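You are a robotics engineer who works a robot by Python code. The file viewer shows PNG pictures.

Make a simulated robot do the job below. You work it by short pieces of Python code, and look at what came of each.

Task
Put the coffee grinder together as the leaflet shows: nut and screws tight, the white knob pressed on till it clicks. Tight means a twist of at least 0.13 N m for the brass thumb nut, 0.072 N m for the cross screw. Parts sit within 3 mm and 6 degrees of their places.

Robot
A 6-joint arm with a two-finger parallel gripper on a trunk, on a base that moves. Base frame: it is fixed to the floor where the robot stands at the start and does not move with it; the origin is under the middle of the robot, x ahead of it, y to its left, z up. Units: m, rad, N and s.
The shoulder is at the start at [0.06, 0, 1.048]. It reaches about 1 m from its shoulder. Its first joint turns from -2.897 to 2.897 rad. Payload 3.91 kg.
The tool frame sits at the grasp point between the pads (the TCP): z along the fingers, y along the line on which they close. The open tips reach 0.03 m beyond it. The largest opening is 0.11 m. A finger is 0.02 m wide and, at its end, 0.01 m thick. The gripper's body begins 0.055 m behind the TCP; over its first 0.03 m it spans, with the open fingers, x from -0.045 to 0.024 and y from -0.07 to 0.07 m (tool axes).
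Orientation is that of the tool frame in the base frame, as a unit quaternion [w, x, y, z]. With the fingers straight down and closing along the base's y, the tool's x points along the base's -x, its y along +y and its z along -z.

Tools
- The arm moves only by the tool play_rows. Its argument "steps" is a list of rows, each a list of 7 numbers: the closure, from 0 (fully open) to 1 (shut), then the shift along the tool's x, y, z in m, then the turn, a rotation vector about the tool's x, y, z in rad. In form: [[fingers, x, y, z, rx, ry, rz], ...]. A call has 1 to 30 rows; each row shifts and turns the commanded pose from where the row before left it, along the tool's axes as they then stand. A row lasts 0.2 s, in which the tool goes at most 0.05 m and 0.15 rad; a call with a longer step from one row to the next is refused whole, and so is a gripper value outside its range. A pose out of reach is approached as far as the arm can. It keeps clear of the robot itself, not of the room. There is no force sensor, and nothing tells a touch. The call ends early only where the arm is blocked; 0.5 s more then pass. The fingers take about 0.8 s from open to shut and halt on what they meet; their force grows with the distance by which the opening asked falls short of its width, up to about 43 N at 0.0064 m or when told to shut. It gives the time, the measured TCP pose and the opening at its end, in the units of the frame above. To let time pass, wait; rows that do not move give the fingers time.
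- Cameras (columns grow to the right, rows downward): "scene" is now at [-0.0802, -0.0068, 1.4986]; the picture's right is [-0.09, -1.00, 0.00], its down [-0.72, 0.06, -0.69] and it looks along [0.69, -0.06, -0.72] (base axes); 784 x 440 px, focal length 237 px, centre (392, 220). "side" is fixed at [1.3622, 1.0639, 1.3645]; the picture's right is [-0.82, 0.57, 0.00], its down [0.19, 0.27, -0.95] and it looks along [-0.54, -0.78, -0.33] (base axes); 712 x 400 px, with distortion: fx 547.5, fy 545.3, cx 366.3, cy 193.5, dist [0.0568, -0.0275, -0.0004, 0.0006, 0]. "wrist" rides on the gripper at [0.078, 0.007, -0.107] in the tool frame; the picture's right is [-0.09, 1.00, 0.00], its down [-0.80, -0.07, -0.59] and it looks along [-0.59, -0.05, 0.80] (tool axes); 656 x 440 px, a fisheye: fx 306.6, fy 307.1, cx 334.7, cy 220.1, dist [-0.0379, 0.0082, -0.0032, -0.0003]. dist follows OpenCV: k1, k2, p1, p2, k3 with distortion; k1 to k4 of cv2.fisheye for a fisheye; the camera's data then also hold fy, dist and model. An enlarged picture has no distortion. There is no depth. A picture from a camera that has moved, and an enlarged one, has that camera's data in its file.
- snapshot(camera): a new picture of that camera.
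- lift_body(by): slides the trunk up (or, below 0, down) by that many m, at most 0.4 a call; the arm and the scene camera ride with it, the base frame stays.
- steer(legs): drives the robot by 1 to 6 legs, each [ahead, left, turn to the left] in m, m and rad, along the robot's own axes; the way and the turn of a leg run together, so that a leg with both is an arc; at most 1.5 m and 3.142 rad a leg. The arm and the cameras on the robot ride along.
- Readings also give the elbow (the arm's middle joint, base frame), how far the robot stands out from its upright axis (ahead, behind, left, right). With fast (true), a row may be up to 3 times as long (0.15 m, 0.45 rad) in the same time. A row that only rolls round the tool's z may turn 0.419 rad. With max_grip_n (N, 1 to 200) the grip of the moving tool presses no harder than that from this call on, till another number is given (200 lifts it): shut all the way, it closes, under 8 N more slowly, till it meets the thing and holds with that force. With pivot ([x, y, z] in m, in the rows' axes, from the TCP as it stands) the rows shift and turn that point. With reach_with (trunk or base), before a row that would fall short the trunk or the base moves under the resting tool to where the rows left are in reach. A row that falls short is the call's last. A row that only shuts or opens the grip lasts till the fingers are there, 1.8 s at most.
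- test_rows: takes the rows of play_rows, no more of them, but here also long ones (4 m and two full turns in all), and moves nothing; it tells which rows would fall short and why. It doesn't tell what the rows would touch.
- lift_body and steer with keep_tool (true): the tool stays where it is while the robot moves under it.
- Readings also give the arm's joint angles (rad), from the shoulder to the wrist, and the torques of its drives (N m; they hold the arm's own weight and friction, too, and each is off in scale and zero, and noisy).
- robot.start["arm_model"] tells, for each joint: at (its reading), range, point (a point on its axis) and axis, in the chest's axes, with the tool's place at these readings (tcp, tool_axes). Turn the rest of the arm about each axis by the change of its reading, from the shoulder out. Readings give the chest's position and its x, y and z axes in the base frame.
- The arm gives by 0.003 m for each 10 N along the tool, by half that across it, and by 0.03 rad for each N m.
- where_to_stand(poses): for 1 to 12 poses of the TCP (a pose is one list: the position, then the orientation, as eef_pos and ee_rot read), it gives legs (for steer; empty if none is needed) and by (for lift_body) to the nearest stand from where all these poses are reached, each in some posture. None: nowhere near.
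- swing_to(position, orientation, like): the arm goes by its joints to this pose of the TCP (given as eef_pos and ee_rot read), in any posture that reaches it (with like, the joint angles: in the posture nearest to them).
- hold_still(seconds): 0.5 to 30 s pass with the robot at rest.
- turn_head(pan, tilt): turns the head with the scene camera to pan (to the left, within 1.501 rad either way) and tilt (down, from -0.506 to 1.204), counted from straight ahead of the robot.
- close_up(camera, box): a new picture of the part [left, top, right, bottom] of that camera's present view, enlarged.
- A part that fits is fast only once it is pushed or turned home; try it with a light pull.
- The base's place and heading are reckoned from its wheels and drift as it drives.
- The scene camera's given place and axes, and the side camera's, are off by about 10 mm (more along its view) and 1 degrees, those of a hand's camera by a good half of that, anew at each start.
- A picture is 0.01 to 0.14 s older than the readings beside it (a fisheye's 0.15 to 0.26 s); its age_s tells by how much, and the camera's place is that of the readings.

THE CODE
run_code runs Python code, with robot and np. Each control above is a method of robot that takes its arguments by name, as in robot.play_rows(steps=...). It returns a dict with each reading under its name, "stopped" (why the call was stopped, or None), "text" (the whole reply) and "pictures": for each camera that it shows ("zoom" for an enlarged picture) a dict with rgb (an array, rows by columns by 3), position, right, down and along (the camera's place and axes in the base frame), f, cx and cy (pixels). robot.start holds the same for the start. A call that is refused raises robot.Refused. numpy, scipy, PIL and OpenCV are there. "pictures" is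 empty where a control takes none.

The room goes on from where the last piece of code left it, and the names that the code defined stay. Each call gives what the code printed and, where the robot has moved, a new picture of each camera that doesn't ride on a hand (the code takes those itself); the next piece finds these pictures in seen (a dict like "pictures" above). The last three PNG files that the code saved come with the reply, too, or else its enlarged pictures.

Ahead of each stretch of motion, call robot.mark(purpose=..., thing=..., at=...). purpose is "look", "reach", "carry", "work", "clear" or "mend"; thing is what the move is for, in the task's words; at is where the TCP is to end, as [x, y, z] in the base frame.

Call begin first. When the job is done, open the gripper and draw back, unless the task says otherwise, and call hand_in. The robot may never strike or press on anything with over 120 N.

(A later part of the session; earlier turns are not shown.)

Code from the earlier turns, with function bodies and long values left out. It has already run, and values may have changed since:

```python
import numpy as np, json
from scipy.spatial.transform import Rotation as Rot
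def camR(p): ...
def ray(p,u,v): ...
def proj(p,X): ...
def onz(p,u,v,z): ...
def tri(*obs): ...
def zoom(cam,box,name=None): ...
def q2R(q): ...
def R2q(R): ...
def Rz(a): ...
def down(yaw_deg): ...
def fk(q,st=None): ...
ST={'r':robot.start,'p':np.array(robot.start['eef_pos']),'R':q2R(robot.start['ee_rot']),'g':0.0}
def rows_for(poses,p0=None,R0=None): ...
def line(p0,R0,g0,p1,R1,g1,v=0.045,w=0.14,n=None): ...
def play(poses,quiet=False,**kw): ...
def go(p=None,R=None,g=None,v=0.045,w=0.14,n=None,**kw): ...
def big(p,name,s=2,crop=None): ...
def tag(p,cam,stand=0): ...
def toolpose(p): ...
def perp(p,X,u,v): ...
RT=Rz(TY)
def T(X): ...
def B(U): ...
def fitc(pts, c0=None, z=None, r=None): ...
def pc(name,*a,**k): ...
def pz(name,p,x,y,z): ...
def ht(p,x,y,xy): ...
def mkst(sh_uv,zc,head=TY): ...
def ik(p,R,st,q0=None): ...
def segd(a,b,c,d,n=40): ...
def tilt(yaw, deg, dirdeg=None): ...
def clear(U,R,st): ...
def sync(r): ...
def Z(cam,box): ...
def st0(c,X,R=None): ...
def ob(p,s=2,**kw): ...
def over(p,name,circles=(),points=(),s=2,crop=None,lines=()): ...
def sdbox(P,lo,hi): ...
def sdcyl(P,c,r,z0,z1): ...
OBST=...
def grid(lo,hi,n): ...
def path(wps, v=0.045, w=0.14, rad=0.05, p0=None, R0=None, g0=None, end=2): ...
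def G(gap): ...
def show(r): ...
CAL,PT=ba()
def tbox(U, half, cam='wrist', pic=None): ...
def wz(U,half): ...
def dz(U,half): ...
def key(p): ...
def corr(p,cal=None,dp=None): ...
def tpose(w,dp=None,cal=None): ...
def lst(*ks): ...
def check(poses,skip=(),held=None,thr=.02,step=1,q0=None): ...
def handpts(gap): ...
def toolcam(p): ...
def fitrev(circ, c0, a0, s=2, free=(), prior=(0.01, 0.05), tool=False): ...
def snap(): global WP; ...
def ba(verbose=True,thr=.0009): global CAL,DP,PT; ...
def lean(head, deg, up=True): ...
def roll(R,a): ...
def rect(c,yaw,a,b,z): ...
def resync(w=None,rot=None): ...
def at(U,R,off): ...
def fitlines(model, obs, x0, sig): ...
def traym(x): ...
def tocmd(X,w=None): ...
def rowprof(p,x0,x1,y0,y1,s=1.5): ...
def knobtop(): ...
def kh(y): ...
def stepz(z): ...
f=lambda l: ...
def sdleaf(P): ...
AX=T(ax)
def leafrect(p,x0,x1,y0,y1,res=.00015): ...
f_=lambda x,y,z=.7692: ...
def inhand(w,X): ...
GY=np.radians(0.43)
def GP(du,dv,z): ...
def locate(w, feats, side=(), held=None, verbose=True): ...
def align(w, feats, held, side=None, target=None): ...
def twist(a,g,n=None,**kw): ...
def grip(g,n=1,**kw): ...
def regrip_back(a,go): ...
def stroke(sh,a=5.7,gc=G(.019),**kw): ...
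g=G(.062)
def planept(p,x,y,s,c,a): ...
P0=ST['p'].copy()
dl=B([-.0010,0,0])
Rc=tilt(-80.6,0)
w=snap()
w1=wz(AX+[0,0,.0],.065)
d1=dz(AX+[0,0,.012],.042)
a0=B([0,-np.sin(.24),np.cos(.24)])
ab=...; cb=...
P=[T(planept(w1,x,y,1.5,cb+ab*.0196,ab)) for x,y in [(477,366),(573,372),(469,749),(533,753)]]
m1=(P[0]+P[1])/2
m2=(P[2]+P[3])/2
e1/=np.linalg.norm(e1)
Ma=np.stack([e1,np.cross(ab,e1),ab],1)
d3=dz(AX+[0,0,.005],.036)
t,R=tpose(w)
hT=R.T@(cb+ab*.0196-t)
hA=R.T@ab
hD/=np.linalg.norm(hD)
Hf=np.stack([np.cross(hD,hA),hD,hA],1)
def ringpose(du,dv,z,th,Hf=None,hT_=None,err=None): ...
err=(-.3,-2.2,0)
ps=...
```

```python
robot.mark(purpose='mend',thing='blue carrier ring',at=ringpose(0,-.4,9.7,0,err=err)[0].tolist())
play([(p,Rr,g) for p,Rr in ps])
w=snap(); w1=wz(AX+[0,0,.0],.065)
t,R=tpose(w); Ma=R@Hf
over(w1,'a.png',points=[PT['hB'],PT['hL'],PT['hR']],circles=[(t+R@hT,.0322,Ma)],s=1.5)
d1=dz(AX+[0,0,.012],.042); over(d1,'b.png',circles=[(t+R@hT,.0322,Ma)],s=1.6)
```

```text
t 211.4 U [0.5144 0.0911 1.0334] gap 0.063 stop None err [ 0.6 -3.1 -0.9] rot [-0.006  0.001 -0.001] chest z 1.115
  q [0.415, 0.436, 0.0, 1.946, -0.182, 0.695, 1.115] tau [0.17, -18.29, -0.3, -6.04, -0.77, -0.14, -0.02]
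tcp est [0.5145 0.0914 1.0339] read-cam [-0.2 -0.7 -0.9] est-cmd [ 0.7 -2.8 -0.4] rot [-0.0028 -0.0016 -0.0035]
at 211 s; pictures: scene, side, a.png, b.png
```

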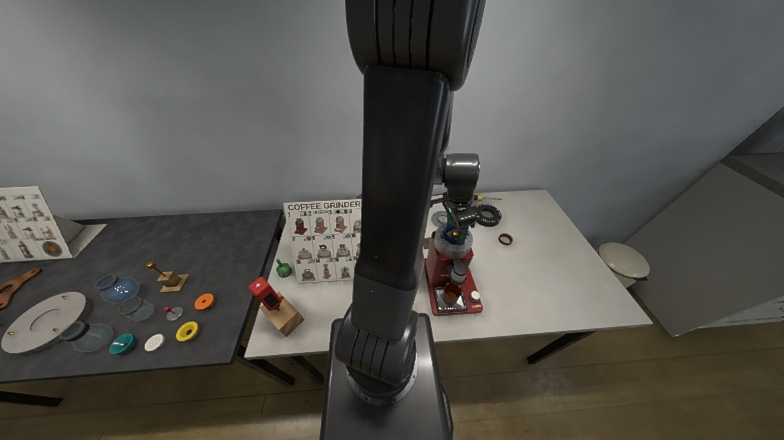

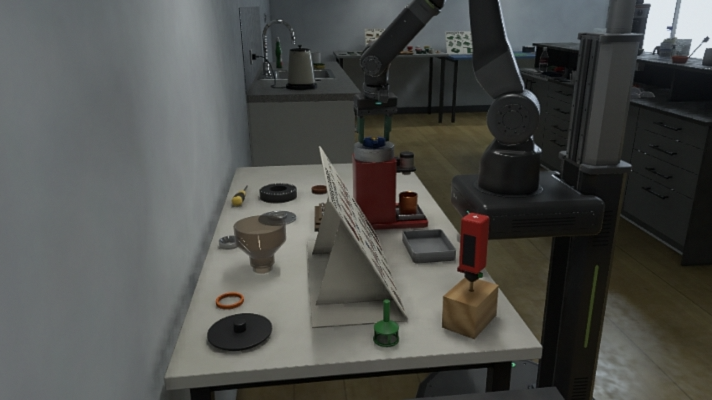

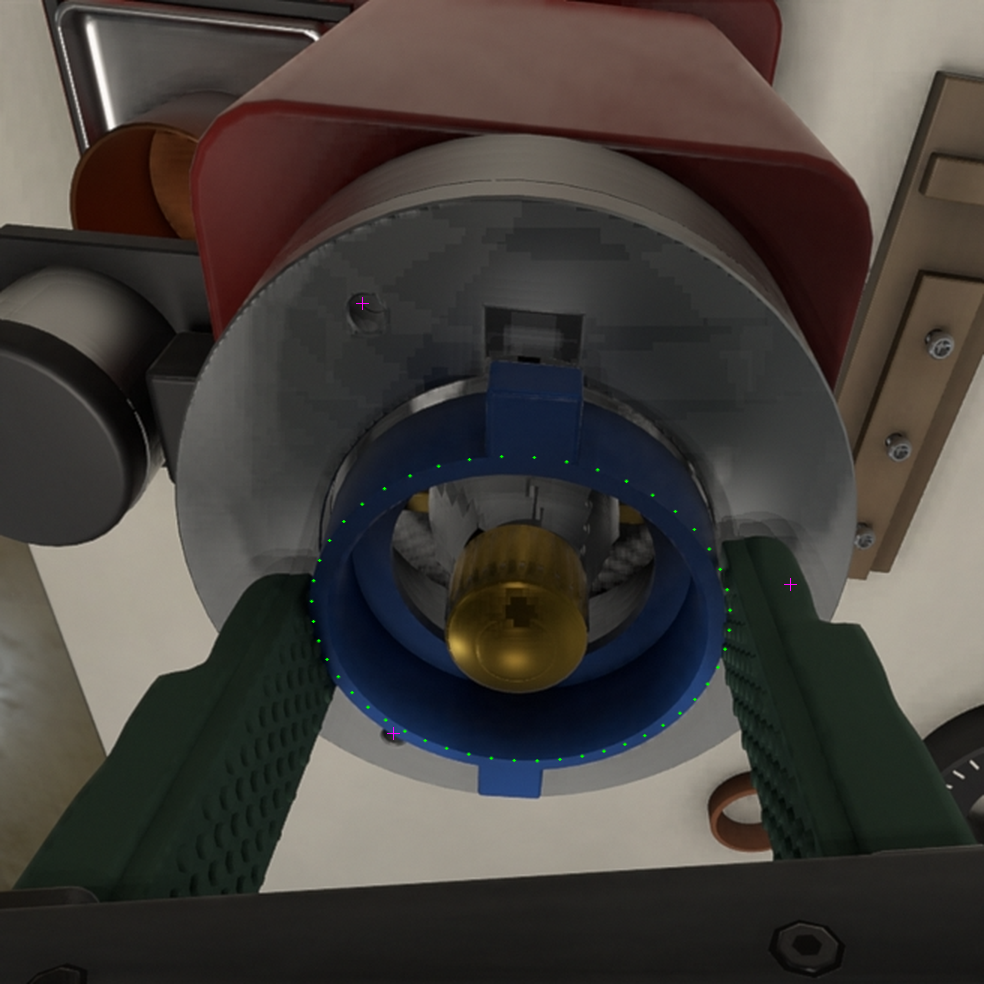

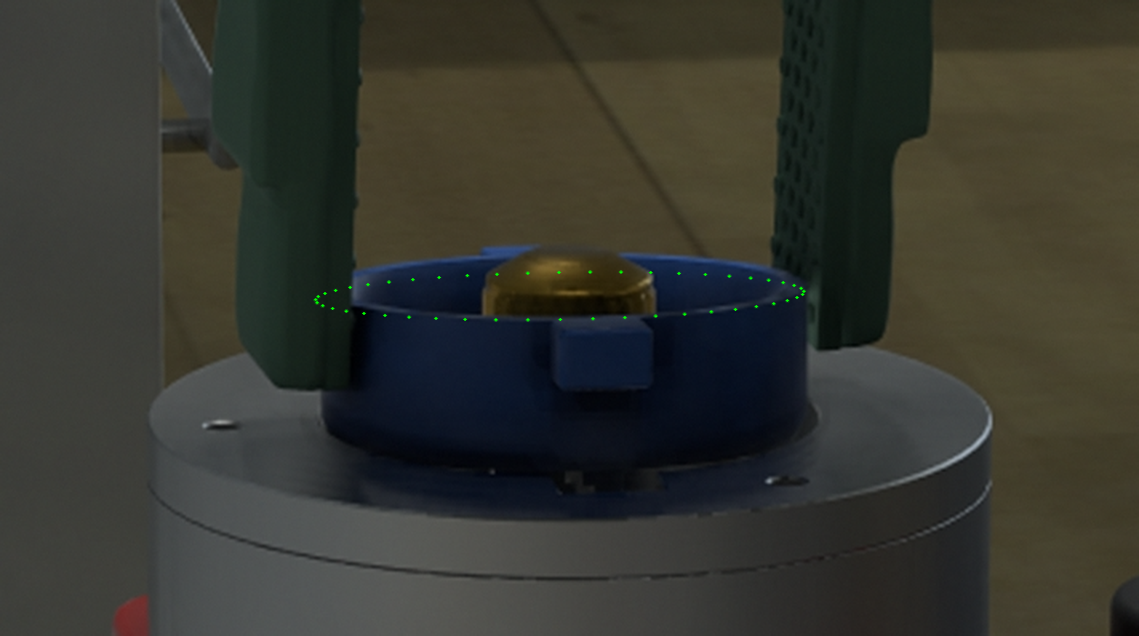

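```python
locate(w,[(w1,1.5,'hL',(366.5,312)),(w1,1.5,'sLF',(484,306)),(w1,1.5,'sLB',(585,314))])
t,R=tpose(w)
a0=B([0,-np.sin(.1),np.cos(.1)])
cb,ab,hrb=fitrev([[w1,.0196,.0322,[(315,600),(340,683),(400,735),(470,762),(560,767),(640,742),(700,695),(726,630)]],[w1,.0196,.0293,[(332,610),(360,538),(440,484),(525,474),(620,492),(680,540),(708,625),(675,700),(520,757),(385,706)]],
   [d1,.0196,.0322,[(380,266),(450,258),(500,255),(650,255),(740,263),(806,288),(740,311),(670,318),(480,322),(400,316)],1.6],[d1,.008,.0322,[(808,375),(322,400)],1.6]],B([AX[0],AX[1],.992]),a0,s=1.5,prior=(np.array([.003,.003,.003]),.05))
print('off',(T(cb)-AX)*1000,'top',(T(cb+ab*.0196)-AX)*1000,'tilt',np.degrees(np.arccos(ab[2])))
P=[T(planept(w1,x,y,1.5,cb+ab*.0196,ab)) for x,y in [(486,394),(585,400),(478,794),(540,798)]]
m1=(P[0]+P[1])/2; m2=(P[2]+P[3])/2
print('tab dir',np.degrees(np.arctan2(*(m1-m2)[[1,0]])),'len',np.linalg.norm(m1-m2),(m1+m2)/2, m1,m2)
hT=R.T@(cb+ab*.0196-t); hA=R.T@ab; hD=R.T@B(m1-m2); hD-=hA*(hD@hA); hD/=np.linalg.norm(hD)
Hf=np.stack([np.cross(hD,hA),hD,hA],1); print(hT,hA); Ma=R@Hf
over(d1,'b.png',points=[PT[k] for k in ['sLF','sLB','hL','hB']]+[B(x) for x in P],circles=[(cb+ab*.0196,.0322,Ma),(cb,.029,Ma)],s=1.6)
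```

```text
res(sig) [-0.5  0.5 -0.2 -0.7  0.7  0.1] est-cmd [ 0.5 -1.2  0.8]
c [0.5154 0.0911 0.9923] +- [0.   0.12 0.08] axis [ 0.0086 -0.0896  0.9959] h,r [[0.0196, 0.0322], [0.0196, 0.0293], [0.0196, 0.0322], [0.008, 0.0322]] rms px 1.67
off [ 0.8357  0.4372 -3.083 ] top [ 1.0044 -1.3182 16.4375] tilt 5.162108467002757
tab dir 90.0714317114025 len 0.08052607363913884 [0.515  0.0889 1.0118] [0.5149 0.129  1.0154] [0.515  0.0488 1.0082]
[-0.0007  0.0007  0.0235] [-0.2222 -0.0104 -0.975 ]
at 211 s; pictures: b.png
```

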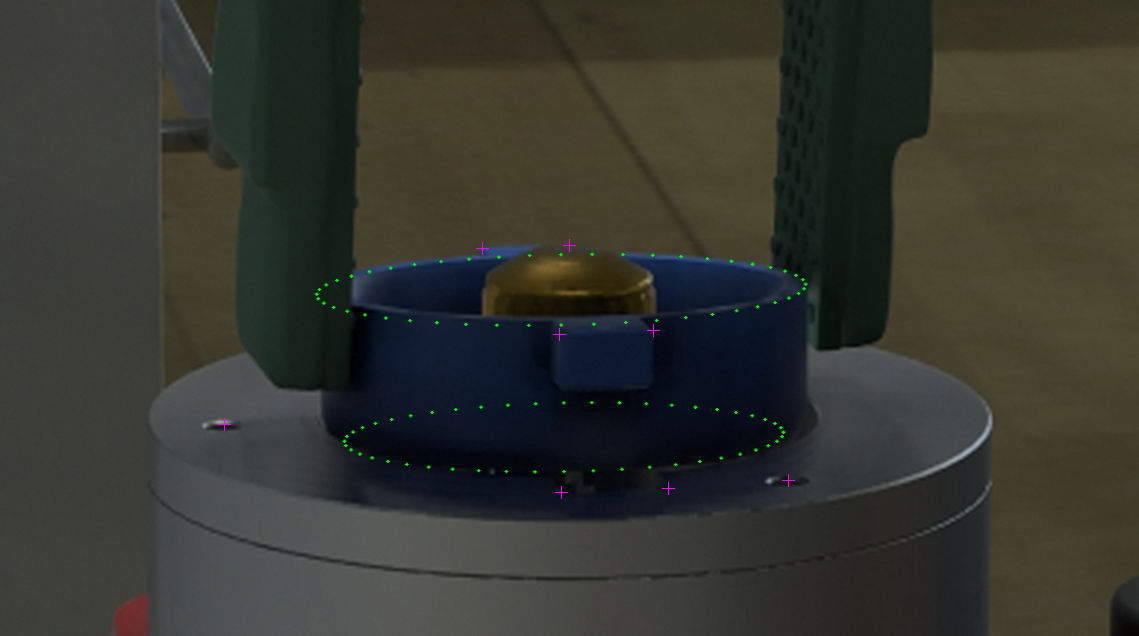

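```python
err=(.3,-1.4,.5)
ps=[ringpose(0.2,-1.2,15,3.5,err=err),ringpose(0.1,-.9,13,1.8,err=err),ringpose(0.1,-.5,11,.5,err=err),ringpose(0.1,-.3,9.4,0,err=err)]
for p,Rr in ps: print(T(p-ST['p']).round(4), T(Rot.from_matrix(Rr@ST['R'].T).as_rotvec()).round(3))
check([(p,Rr,g) for p,Rr in ps],held=.063,thr=.02)
play([(p,Rr,g) for p,Rr in ps])
w=snap(); w1=wz(AX+[0,0,.0],.065)
t,R=tpose(w); Ma=R@Hf
over(w1,'a.png',points=[PT['hB'],PT['hL'],PT['hR']],circles=[(t+R@hT,.0322,Ma)],s=1.5)
d1=dz(AX+[0,0,.012],.042); over(d1,'b.png',circles=[(t+R@hT,.0322,Ma)],s=1.6)
```

```text
[-0.0008  0.001  -0.0013] [-0.031 -0.01   0.002]
[-0.0009  0.002  -0.0034] [-0.061 -0.01   0.002]
[-0.0009  0.0029 -0.0056] [-0.083 -0.011  0.003]
[-0.0009  0.0033 -0.0072] [-0.092 -0.011  0.003]
n 4 close: {('finger', 'head'): (-0.001, 3), ('finger', 'nut'): (0.02, 3)} 
 qmin [ 0.37  0.43  0.    1.98 -0.36  0.59  1.17] qmax [ 0.4   0.44  0.    2.03 -0.23  0.65  1.31] maxstep 0.07
t 212.6 U [0.5136 0.0951 1.0272] gap 0.063 stop None err [ 0.7 -2.4  0.1] rot [-0.004 -0.009 -0.004] chest z 1.1151
  q [0.372, 0.438, 0.0, 2.028, -0.36, 0.588, 1.314] tau [-0.06, -16.57, -0.18, -3.7, -0.46, 0.14, -0.04]
tcp est [0.5132 0.0951 1.0272] read-cam [ 0.9 -0.1 -0.1] est-cmd [ 0.3 -2.4  0.2] rot [-0.0039 -0.0091 -0.0053]
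at 213 s; pictures: scene, side, a.png, b.png
```

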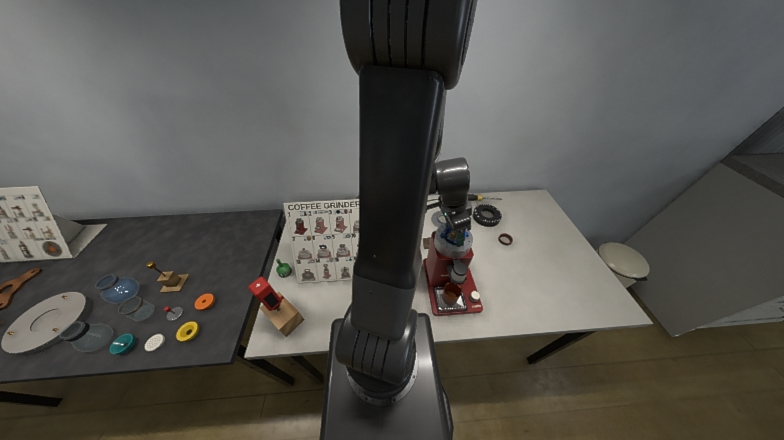

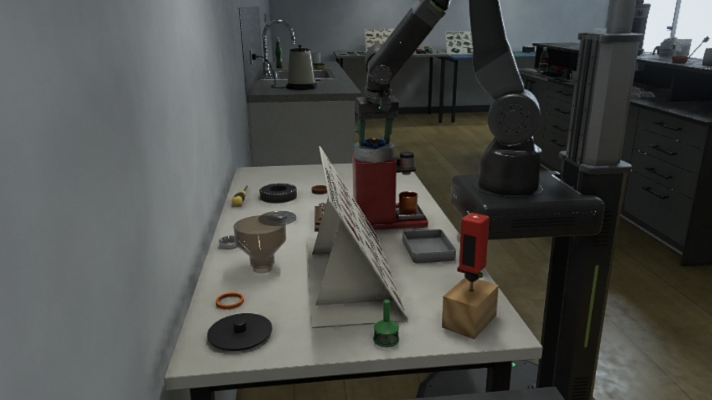

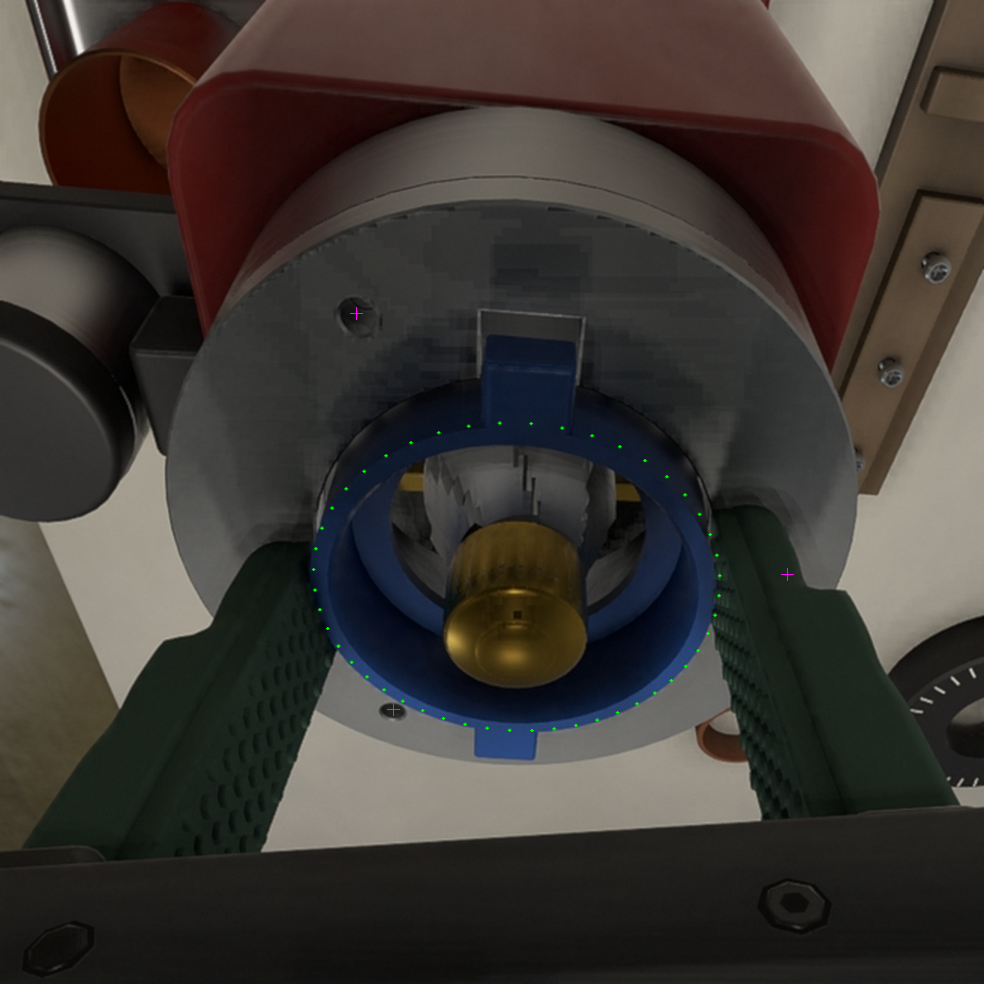

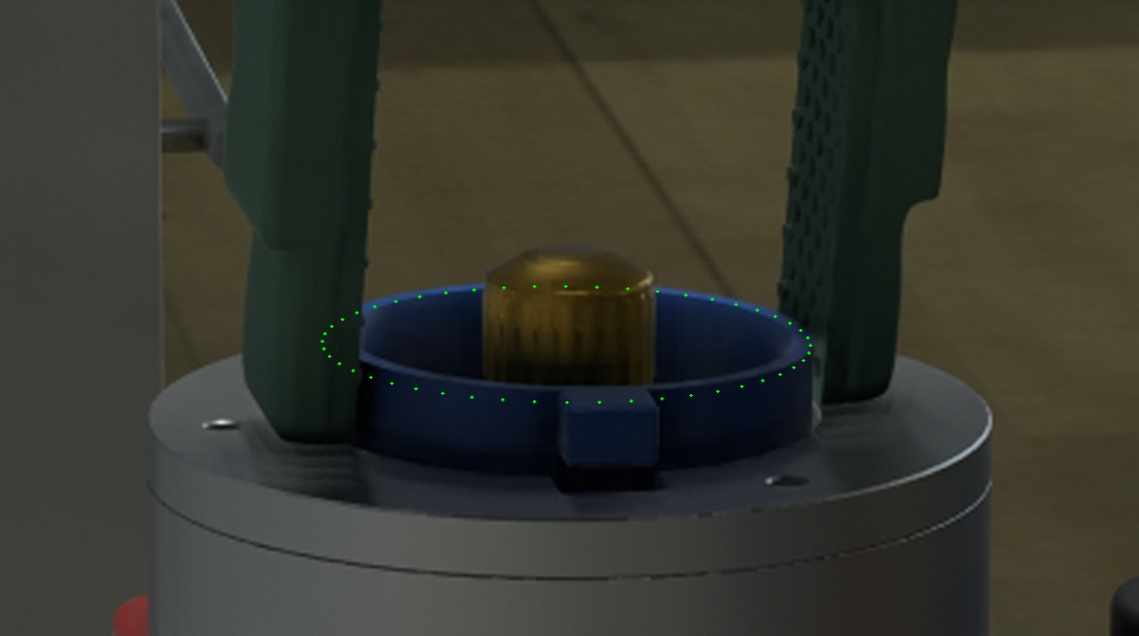

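```python
robot.mark(purpose='clear',thing='blue carrier ring',at=(ST['p']+[0,0,.05]).tolist())
play([(ST['p']+[0,0,.0006],ST['R'],G(.069))]*3)
w=snap(); w1=wz(AX+[0,0,.0],.065); big(w1,'a.png',1.5)
d1=dz(AX+[0,0,.012],.042); big(d1,'b.png',1.6)
d2=dz(np.array([.9147,.2019,.768]),.04); big(d2,'c.png',1.6)
```

```text
t 213.5 U [0.5134 0.0953 1.0274] gap 0.069 stop None err [ 0.5 -2.2 -0.3] rot [-0.001 -0.004 -0.002] chest z 1.115
  q [0.37, 0.438, 0.0, 2.025, -0.356, 0.597, 1.311] tau [-0.44, -17.37, -0.27, -5.24, -0.71, -0.07, -0.02]
tcp est [0.5127 0.0955 1.0277] read-cam [ 1.3 -0.3 -0.6] est-cmd [-0.2 -2.1  0. ] rot [-0.0011 -0.0026 -0.0033]
at 214 s; pictures: scene, side, a.png, b.png, c.png
```

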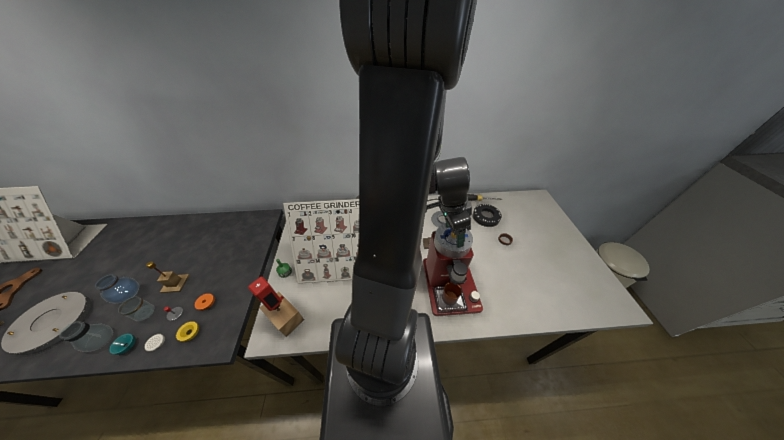

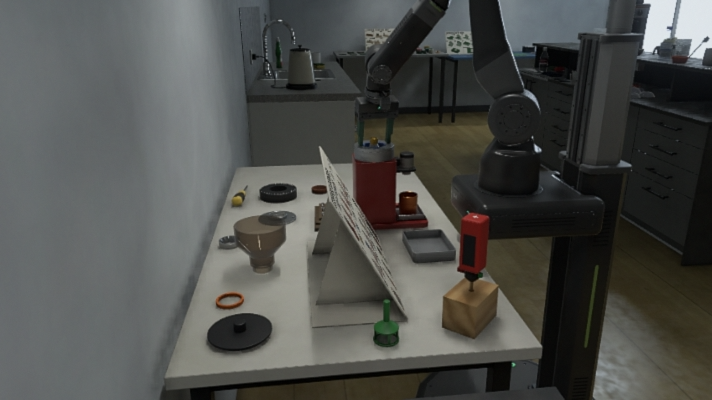

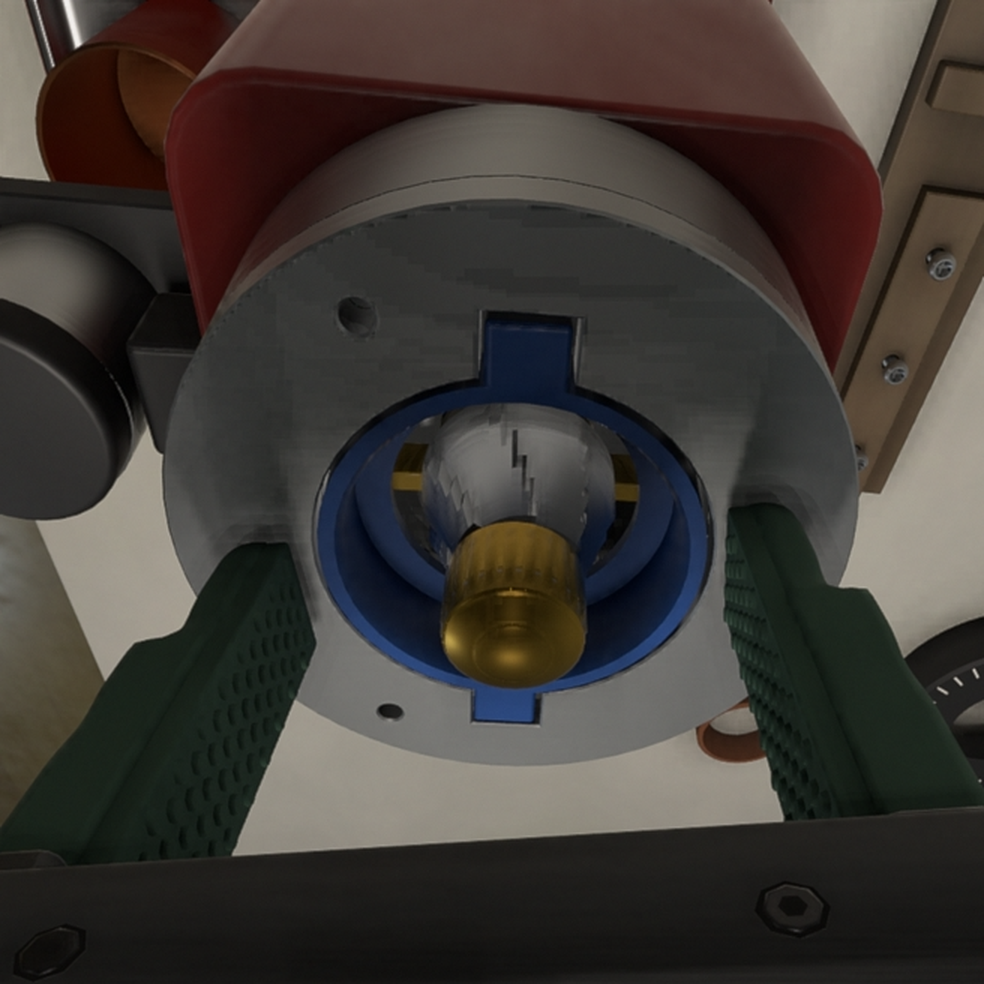

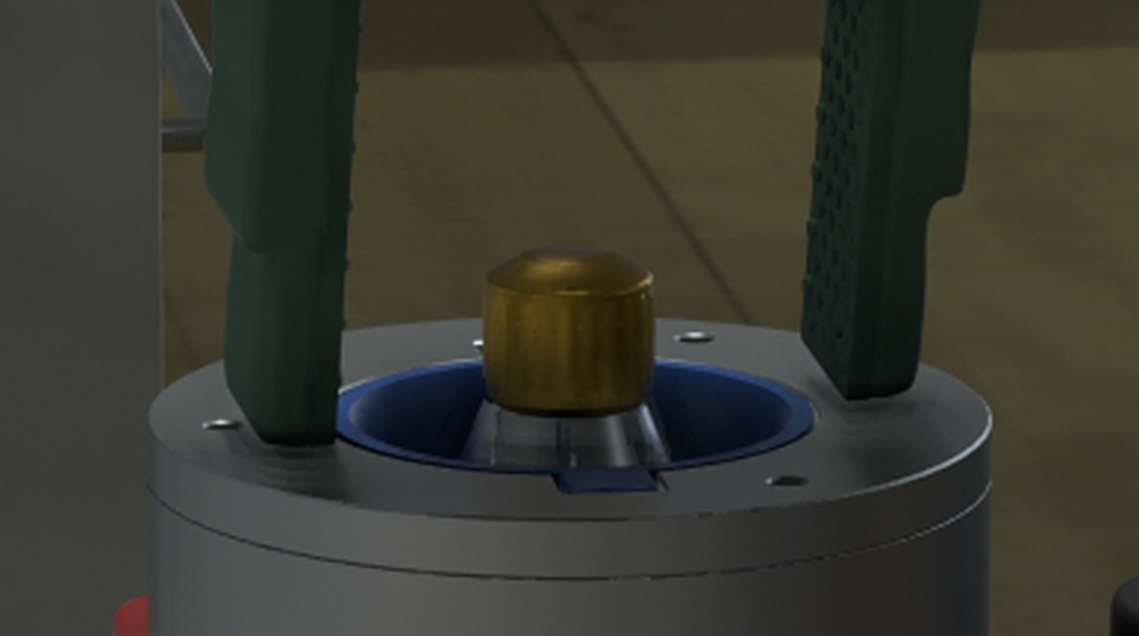

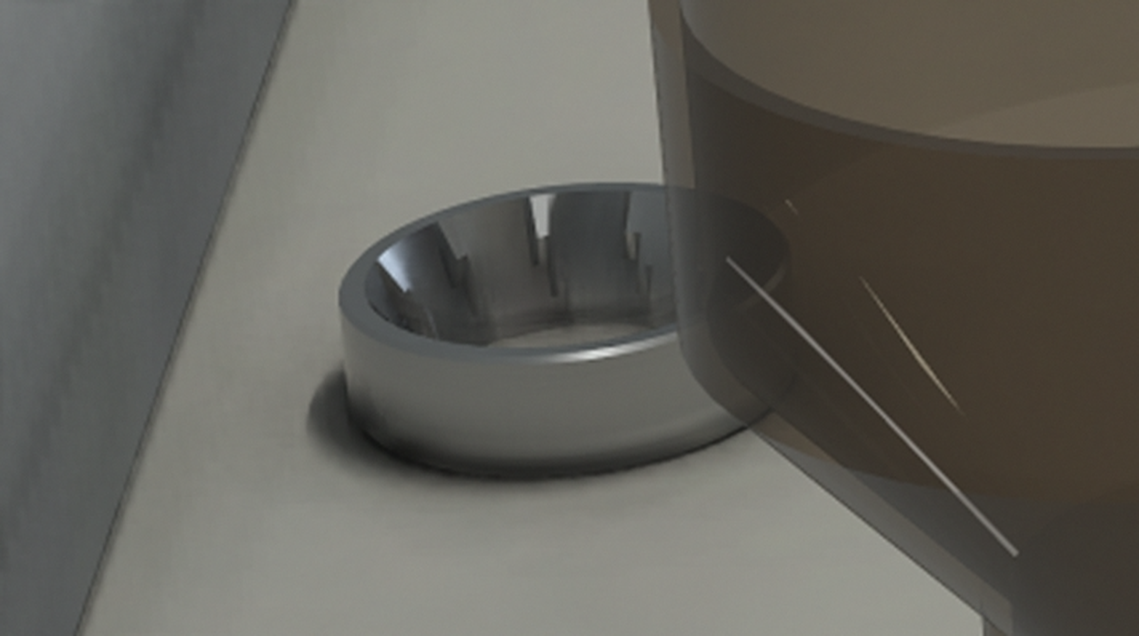

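```python
s=1.6
cr,ar,hr=fitrev([[d2,0,.027,[(380,450),(440,470),(520,477),(620,470),(700,450)]],[d2,.016,.028,[(339,300),(370,248),(450,205),(540,186),(620,182),(700,188),(790,250),(640,352),(540,364),(440,359),(370,340)]],[d2,.005,.028,[(346,385)]]],B([.9147,.2019,.76]),[0,0,1],s=s,free=[(0,'r'),(1,'h'),(1,'r')],prior=(np.array([.005,.005,.0002]),.002))
UR=T(cr)
OBST['cup']=lambda P:sdcyl(P,[.4145,.0905],.028,.78,.85)
U0=T(ST['p']); R0=ST['R'].copy()
for dg in (0,3):
    Rr=lean(0,dg,False); tr=at(UR+[0,0,.016],Rr,np.array([0,0,.025]))
    pp=path([([U0[0],U0[1]+.005,1.075],R0,G(.069)),([.60,.10,1.09],tilt(-50,0),G(.069)),([.85,.18,.96],Rr,G(.069)),(tr+[-.001,0,.025],Rr,G(.069))],rad=.04)
    q=check(pp,thr=.03); check(path([(tr,Rr,G(.069))],p0=pp[-1][0],R0=Rr),q0=q,thr=.03)
    print(robot.test_rows(steps=rows_for(pp+[(B(tr),Rr,G(.069))]))['text'])
```

```text
c [0.915  0.2015 0.76  ] +- [0.28 0.8  0.2 ] axis [-0.0001  0.003   1.    ] h,r [[0.0, 0.0277], [0.0155, 0.0278], [0.005, 0.028]] rms px 1.00
n 17 close: {('finger', 'head'): (0.024, 0), ('finger', 'nut'): (0.024, 0), ('body', 'wall'): (0.025, 16), ('forelat', 'wall'): (0.027, 16)} 
 qmin [ 0.08  0.35  0.    0.66 -0.32  0.68 -0.11] qmax [ 0.37  1.39  0.    2.   -0.    1.1   1.27] maxstep 0.19
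n 1 close: {('finger', 'table'): (0.01, 0), ('body', 'wall'): (0.024, 0), ('fore', 'wall'): (0.029, 0), ('forelat', 'wall'): (0.026, 0)} 
 qmin [ 0.08  1.44  0.    0.63 -0.    1.07 -0.08] qmax [ 0.08  1.44  0.    0.63 -0.    1.07 -0.08] maxstep 0
every row is in reach
n 17 close: {('finger', 'head'): (0.024, 0), ('finger', 'nut'): (0.024, 0), ('body', 'wall'): (0.03, 16)} 
 qmin [ 0.08  0.35  0.    0.72 -0.32  0.68 -0.12] qmax [0.37 1.36 0.   2.   0.01 1.03 1.27] maxstep 0.19
n 1 close: {('finger', 'table'): (0.009, 0), ('body', 'wall'): (0.029, 0)} 
 qmin [ 0.08  1.41  0.    0.7   0.    0.98 -0.08] qmax [ 0.08  1.41  0.    0.7   0.    0.98 -0.08] maxstep 0
every row is in reach
at 214 s; pictures: scene, side
```

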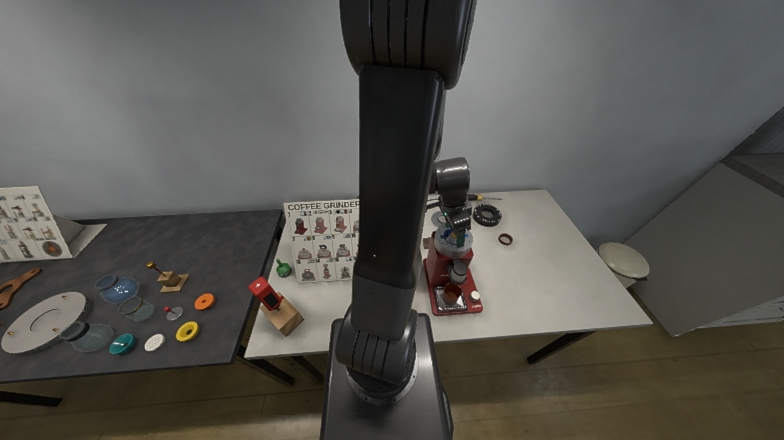

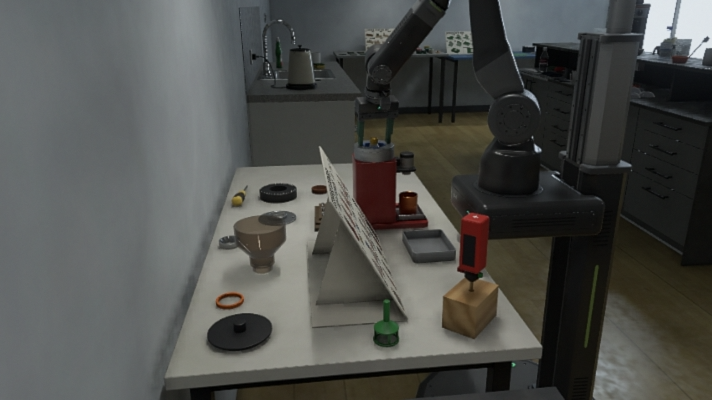

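```python
Rr=lean(0,2,False); tr=at(UR+[0,0,.0158],Rr,np.array([0,0,.0245]))
pp=path([([U0[0],U0[1]+.005,1.075],R0,G(.069)),([.60,.10,1.09],tilt(-50,0),G(.069)),([.86,.18,.95],Rr,G(.069)),(tr+[-.001,0.002,.02],Rr,G(.069))],rad=.04,end=3)
q=check(pp,thr=.03)
robot.mark(purpose='reach',thing='ring burr',at=B(tr).tolist())
play(pp)
w=snap(); w1=wz(UR+[0,0,.012],.05)
over(w1,'a.png',circles=[(cr,.028),(cr+[0,0,.0158],.028)],s=1.5)
d2=dz(np.array([.9147,.2019,.785]),.045); big(d2,'b.png',1.6)
```

```text
n 18 close: {('finger', 'head'): (0.024, 0), ('finger', 'nut'): (0.024, 0), ('finger', 'table'): (0.029, 17), ('body', 'wall'): (0.028, 17)} 
 qmin [ 0.08  0.35  0.    0.7  -0.32  0.68 -0.11] qmax [0.37 1.38 0.   2.   0.   1.05 1.27] maxstep 0.18
t 218.1 U [0.914  0.1999 0.8227] gap 0.0691 stop None err [ 0.8 -3.6  2.4] rot [-0.003 -0.003 -0.005] chest z 1.1155
  q [0.08, 1.372, 0.0, 0.709, 0.0, 1.018, -0.075] tau [-0.01, -42.86, -0.47, -7.55, -0.9, -0.01, -0.02]
tcp est [0.9145 0.1998 0.8225] read-cam [-1.   0.1  0.4] est-cmd [ 1.4 -3.6  2.2] rot [-0.0036 -0.004  -0.0067]
at 218 s; pictures: scene, side, a.png, b.png
```

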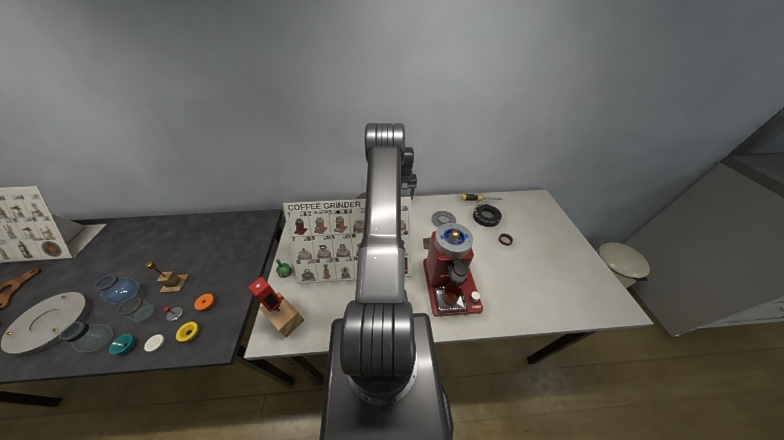

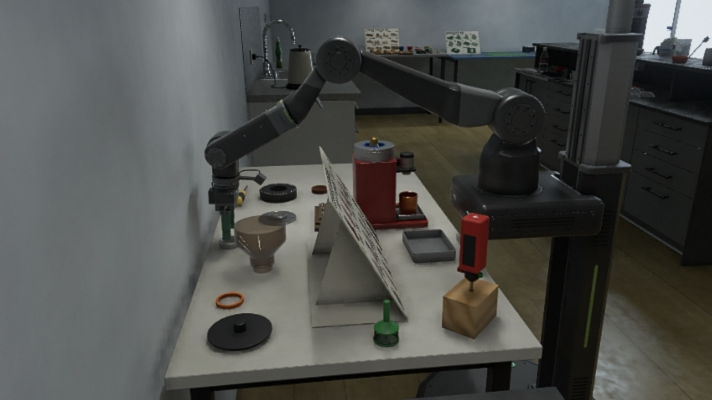

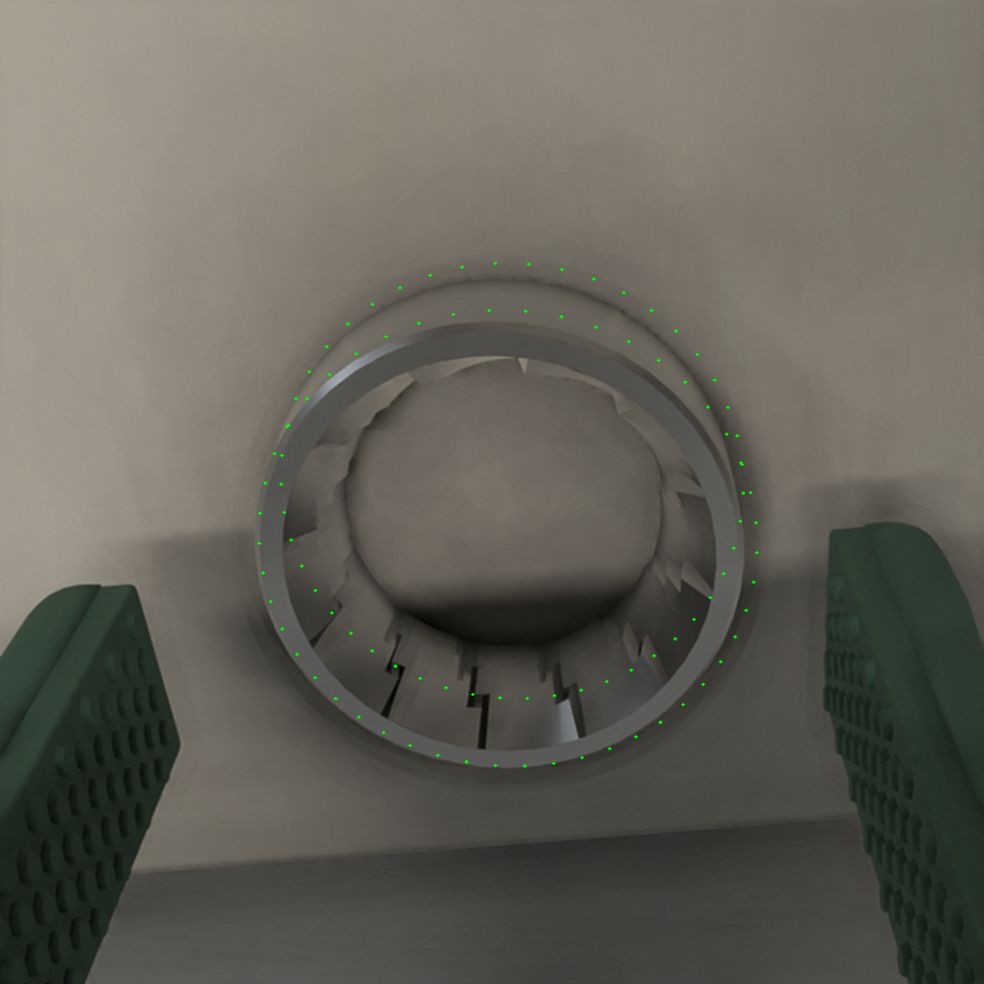

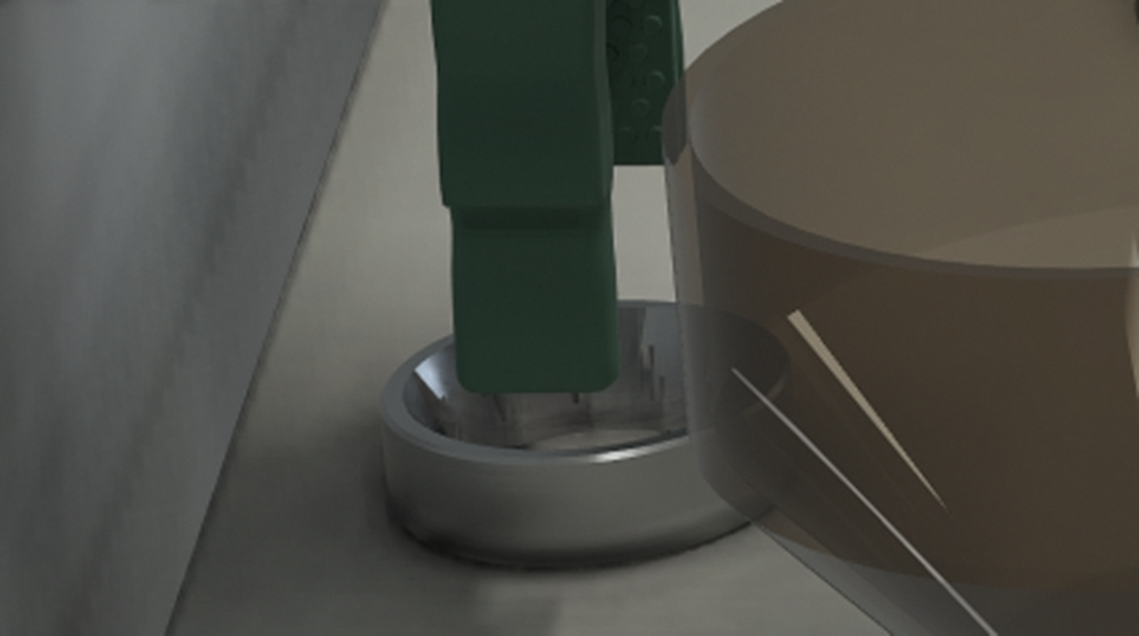

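```python
bx=tbox(UR+[0,0,.012],.05,pic=WP)
w=snap(); w2=Z('wrist',bx); w2['near']=True
print('diff',np.abs(w2['rgb'].astype(int)-w1['rgb']).mean())
cr2,ar,hr=fitrev([[w1,.001,.0275,[(490,279),(400,296),(600,298),(680,362),(330,352)]],[w1,.0158,.028,[(256,550),(285,425),(380,347),(490,323),(600,342),(700,418),(745,560),(690,697),(510,768),(330,700)]]],cr,[0,0,1],s=1.5,free=[(0,'r')],prior=(np.array([.005,.005,.002]),.004))
big(w2,'a.png',1.5)
print(inhand(w,cr2+[0,0,.0158]))
```

```text
tcp est [0.9145 0.1998 0.8225] read-cam [-1.   0.1  0.4] est-cmd [ 1.4 -3.6  2.2] rot [-0.0036 -0.004  -0.0067]
diff 1.8603393627305176
c [0.9163 0.2004 0.7586] +- [0.15 0.13 0.35] axis [ 0.0016 -0.0019  1.    ] h,r [[0.001, 0.0278], [0.0158, 0.028]] rms px 1.19
(array([0.    , 0.0008, 0.0482]), array([-0.0389, -0.0036, -0.9993]))
at 218 s; pictures: a.png
```

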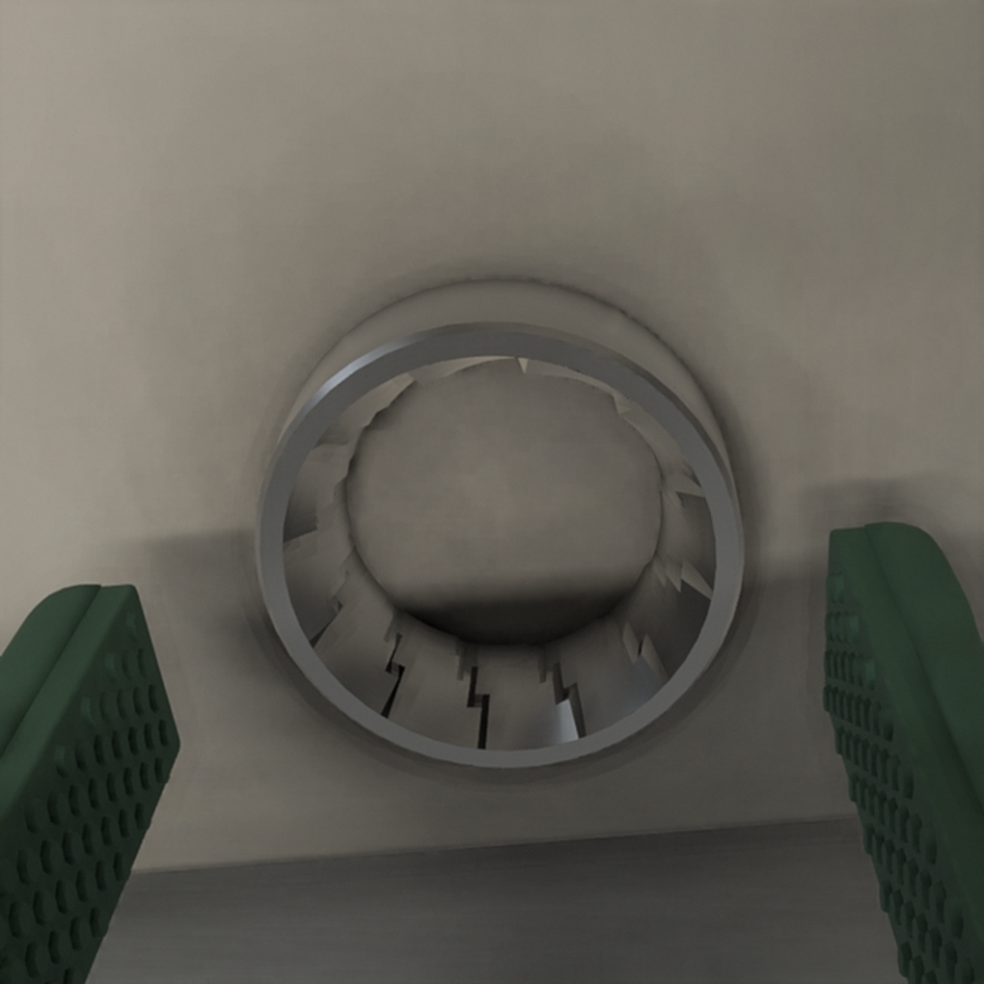

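```python
p1=ST['p']+Rr@np.array([0,.0006,.0228])
play(path([(T(p1),Rr,G(.066))],v=.015))
w=snap(); w1=wz(UR+[0,0,.012],.05)
over(w1,'a.png',circles=[(cr2,.028),(cr2+[0,0,.0158],.028)],s=1.5)
t,R=tpose(w); print(inhand(w,cr2+[0,0,.0158]))
d2=dz(np.array([.9147,.2019,.785]),.045); over(d2,'b.png',points=[t+R@np.array([x,.033,.03]) for x in(-.01,.01)],circles=[(cr2+[0,0,.0158],.028)],s=1.6)
```

```text
t 219.2 U [0.9146 0.2006 0.8001] gap 0.0664 stop None err [ 0.7 -3.5  2.6] rot [-0.001 -0.002 -0.005] chest z 1.1155
  q [0.08, 1.415, 0.0, 0.684, 0.0, 1.002, -0.075] tau [-0.41, -43.69, -0.25, -7.64, -1.0, -0.08, 0.03]
tcp est [0.9148 0.2002 0.7994] read-cam [-0.3  0.7  1.3] est-cmd [ 0.9 -3.9  1.9] rot [-0.0036 -0.0035 -0.0059]
(array([-0.0006,  0.0003,  0.0251]), array([-0.0383, -0.0036, -0.9993]))
at 219 s; pictures: scene, side, a.png, b.png
```

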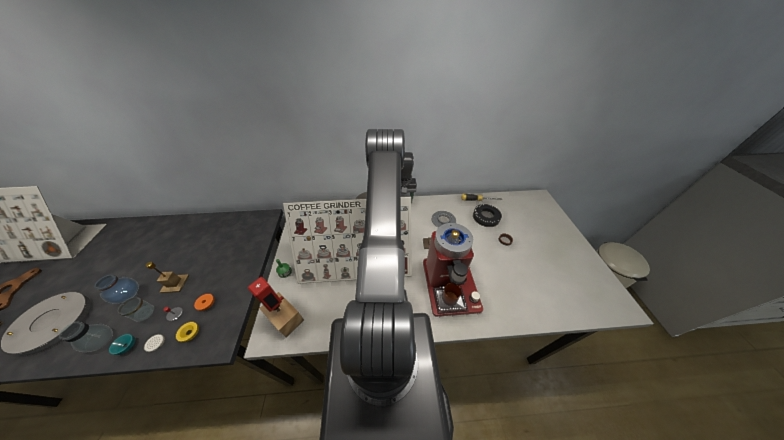

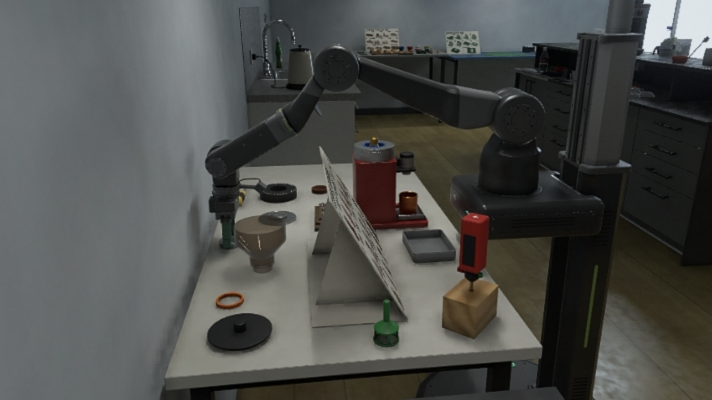

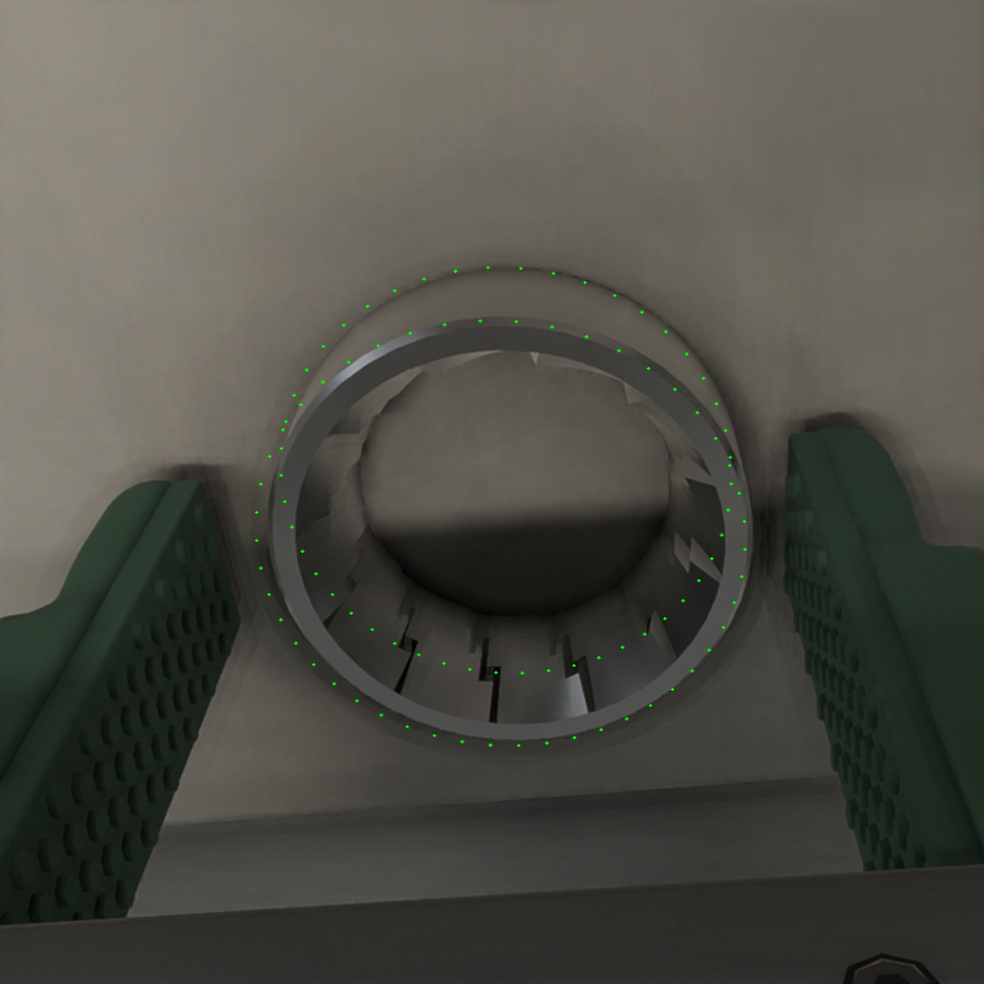

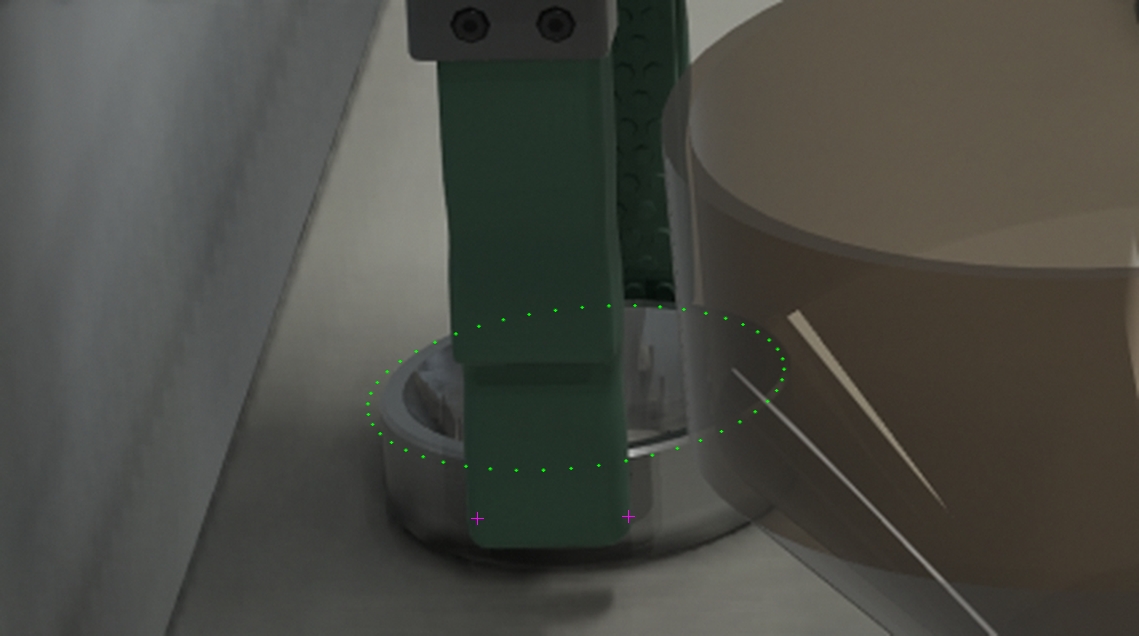

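```python
p1=ST['p']+Rr@np.array([0,-.0005,0]); g=G(.0528)
play([(p1,Rr,G(.061)),(p1,Rr,g),(p1,Rr,g)])
U0=T(ST['p']); Rc=lean(0,2.1,False)
hov=at(np.array([AX[0]+.0005,AX[1]+.002,.9954+.005+.0158]),Rc,np.array([0,0,.024]))
pp=path([([U0[0]-.01,U0[1],.90],Rr,g),([.70,.125,1.085],Rr,g),([hov[0],hov[1],1.09],Rc,g),(hov,Rc,g)],rad=.03,end=3)
q=check(pp,held=.056,thr=.03)
for p in pp: print(T(p[0]).round(3))
```

```text
t 220.4 U [0.9146 0.2002 0.8004] gap 0.0548 stop None err [ 0.7 -3.3  2.9] rot [-0.002 -0.    -0.005] chest z 1.1155
  q [0.082, 1.415, 0.0, 0.682, 0.002, 1.005, -0.077] tau [0.01, -43.5, -0.5, -7.6, -1.1, -0.03, 0.04]
n 16 close: {('body', 'wall'): (0.03, 0), ('finger', 'nut'): (0.015, 15), ('finger', 'head'): (0.013, 15), ('finger', 'shaft'): (0.023, 15)} 
 qmin [ 0.08  0.37  0.    0.72  0.    0.8  -0.5 ] qmax [ 0.49  1.37  0.    1.88  0.02  1.07 -0.08] maxstep 0.12
[0.911 0.204 0.823]
[0.907 0.204 0.866]
[0.894 0.2   0.907]
[0.864 0.188 0.936]
[0.833 0.176 0.964]
[0.802 0.164 0.992]
[0.772 0.153 1.02 ]
[0.741 0.141 1.048]
[0.709 0.129 1.075]
[0.669 0.12  1.086]
[0.626 0.112 1.087]
[0.584 0.105 1.088]
[0.541 0.097 1.089]
[0.516 0.093 1.072]
[0.514 0.093 1.051]
[0.514 0.093 1.04 ]
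at 220 s; pictures: scene, side
```

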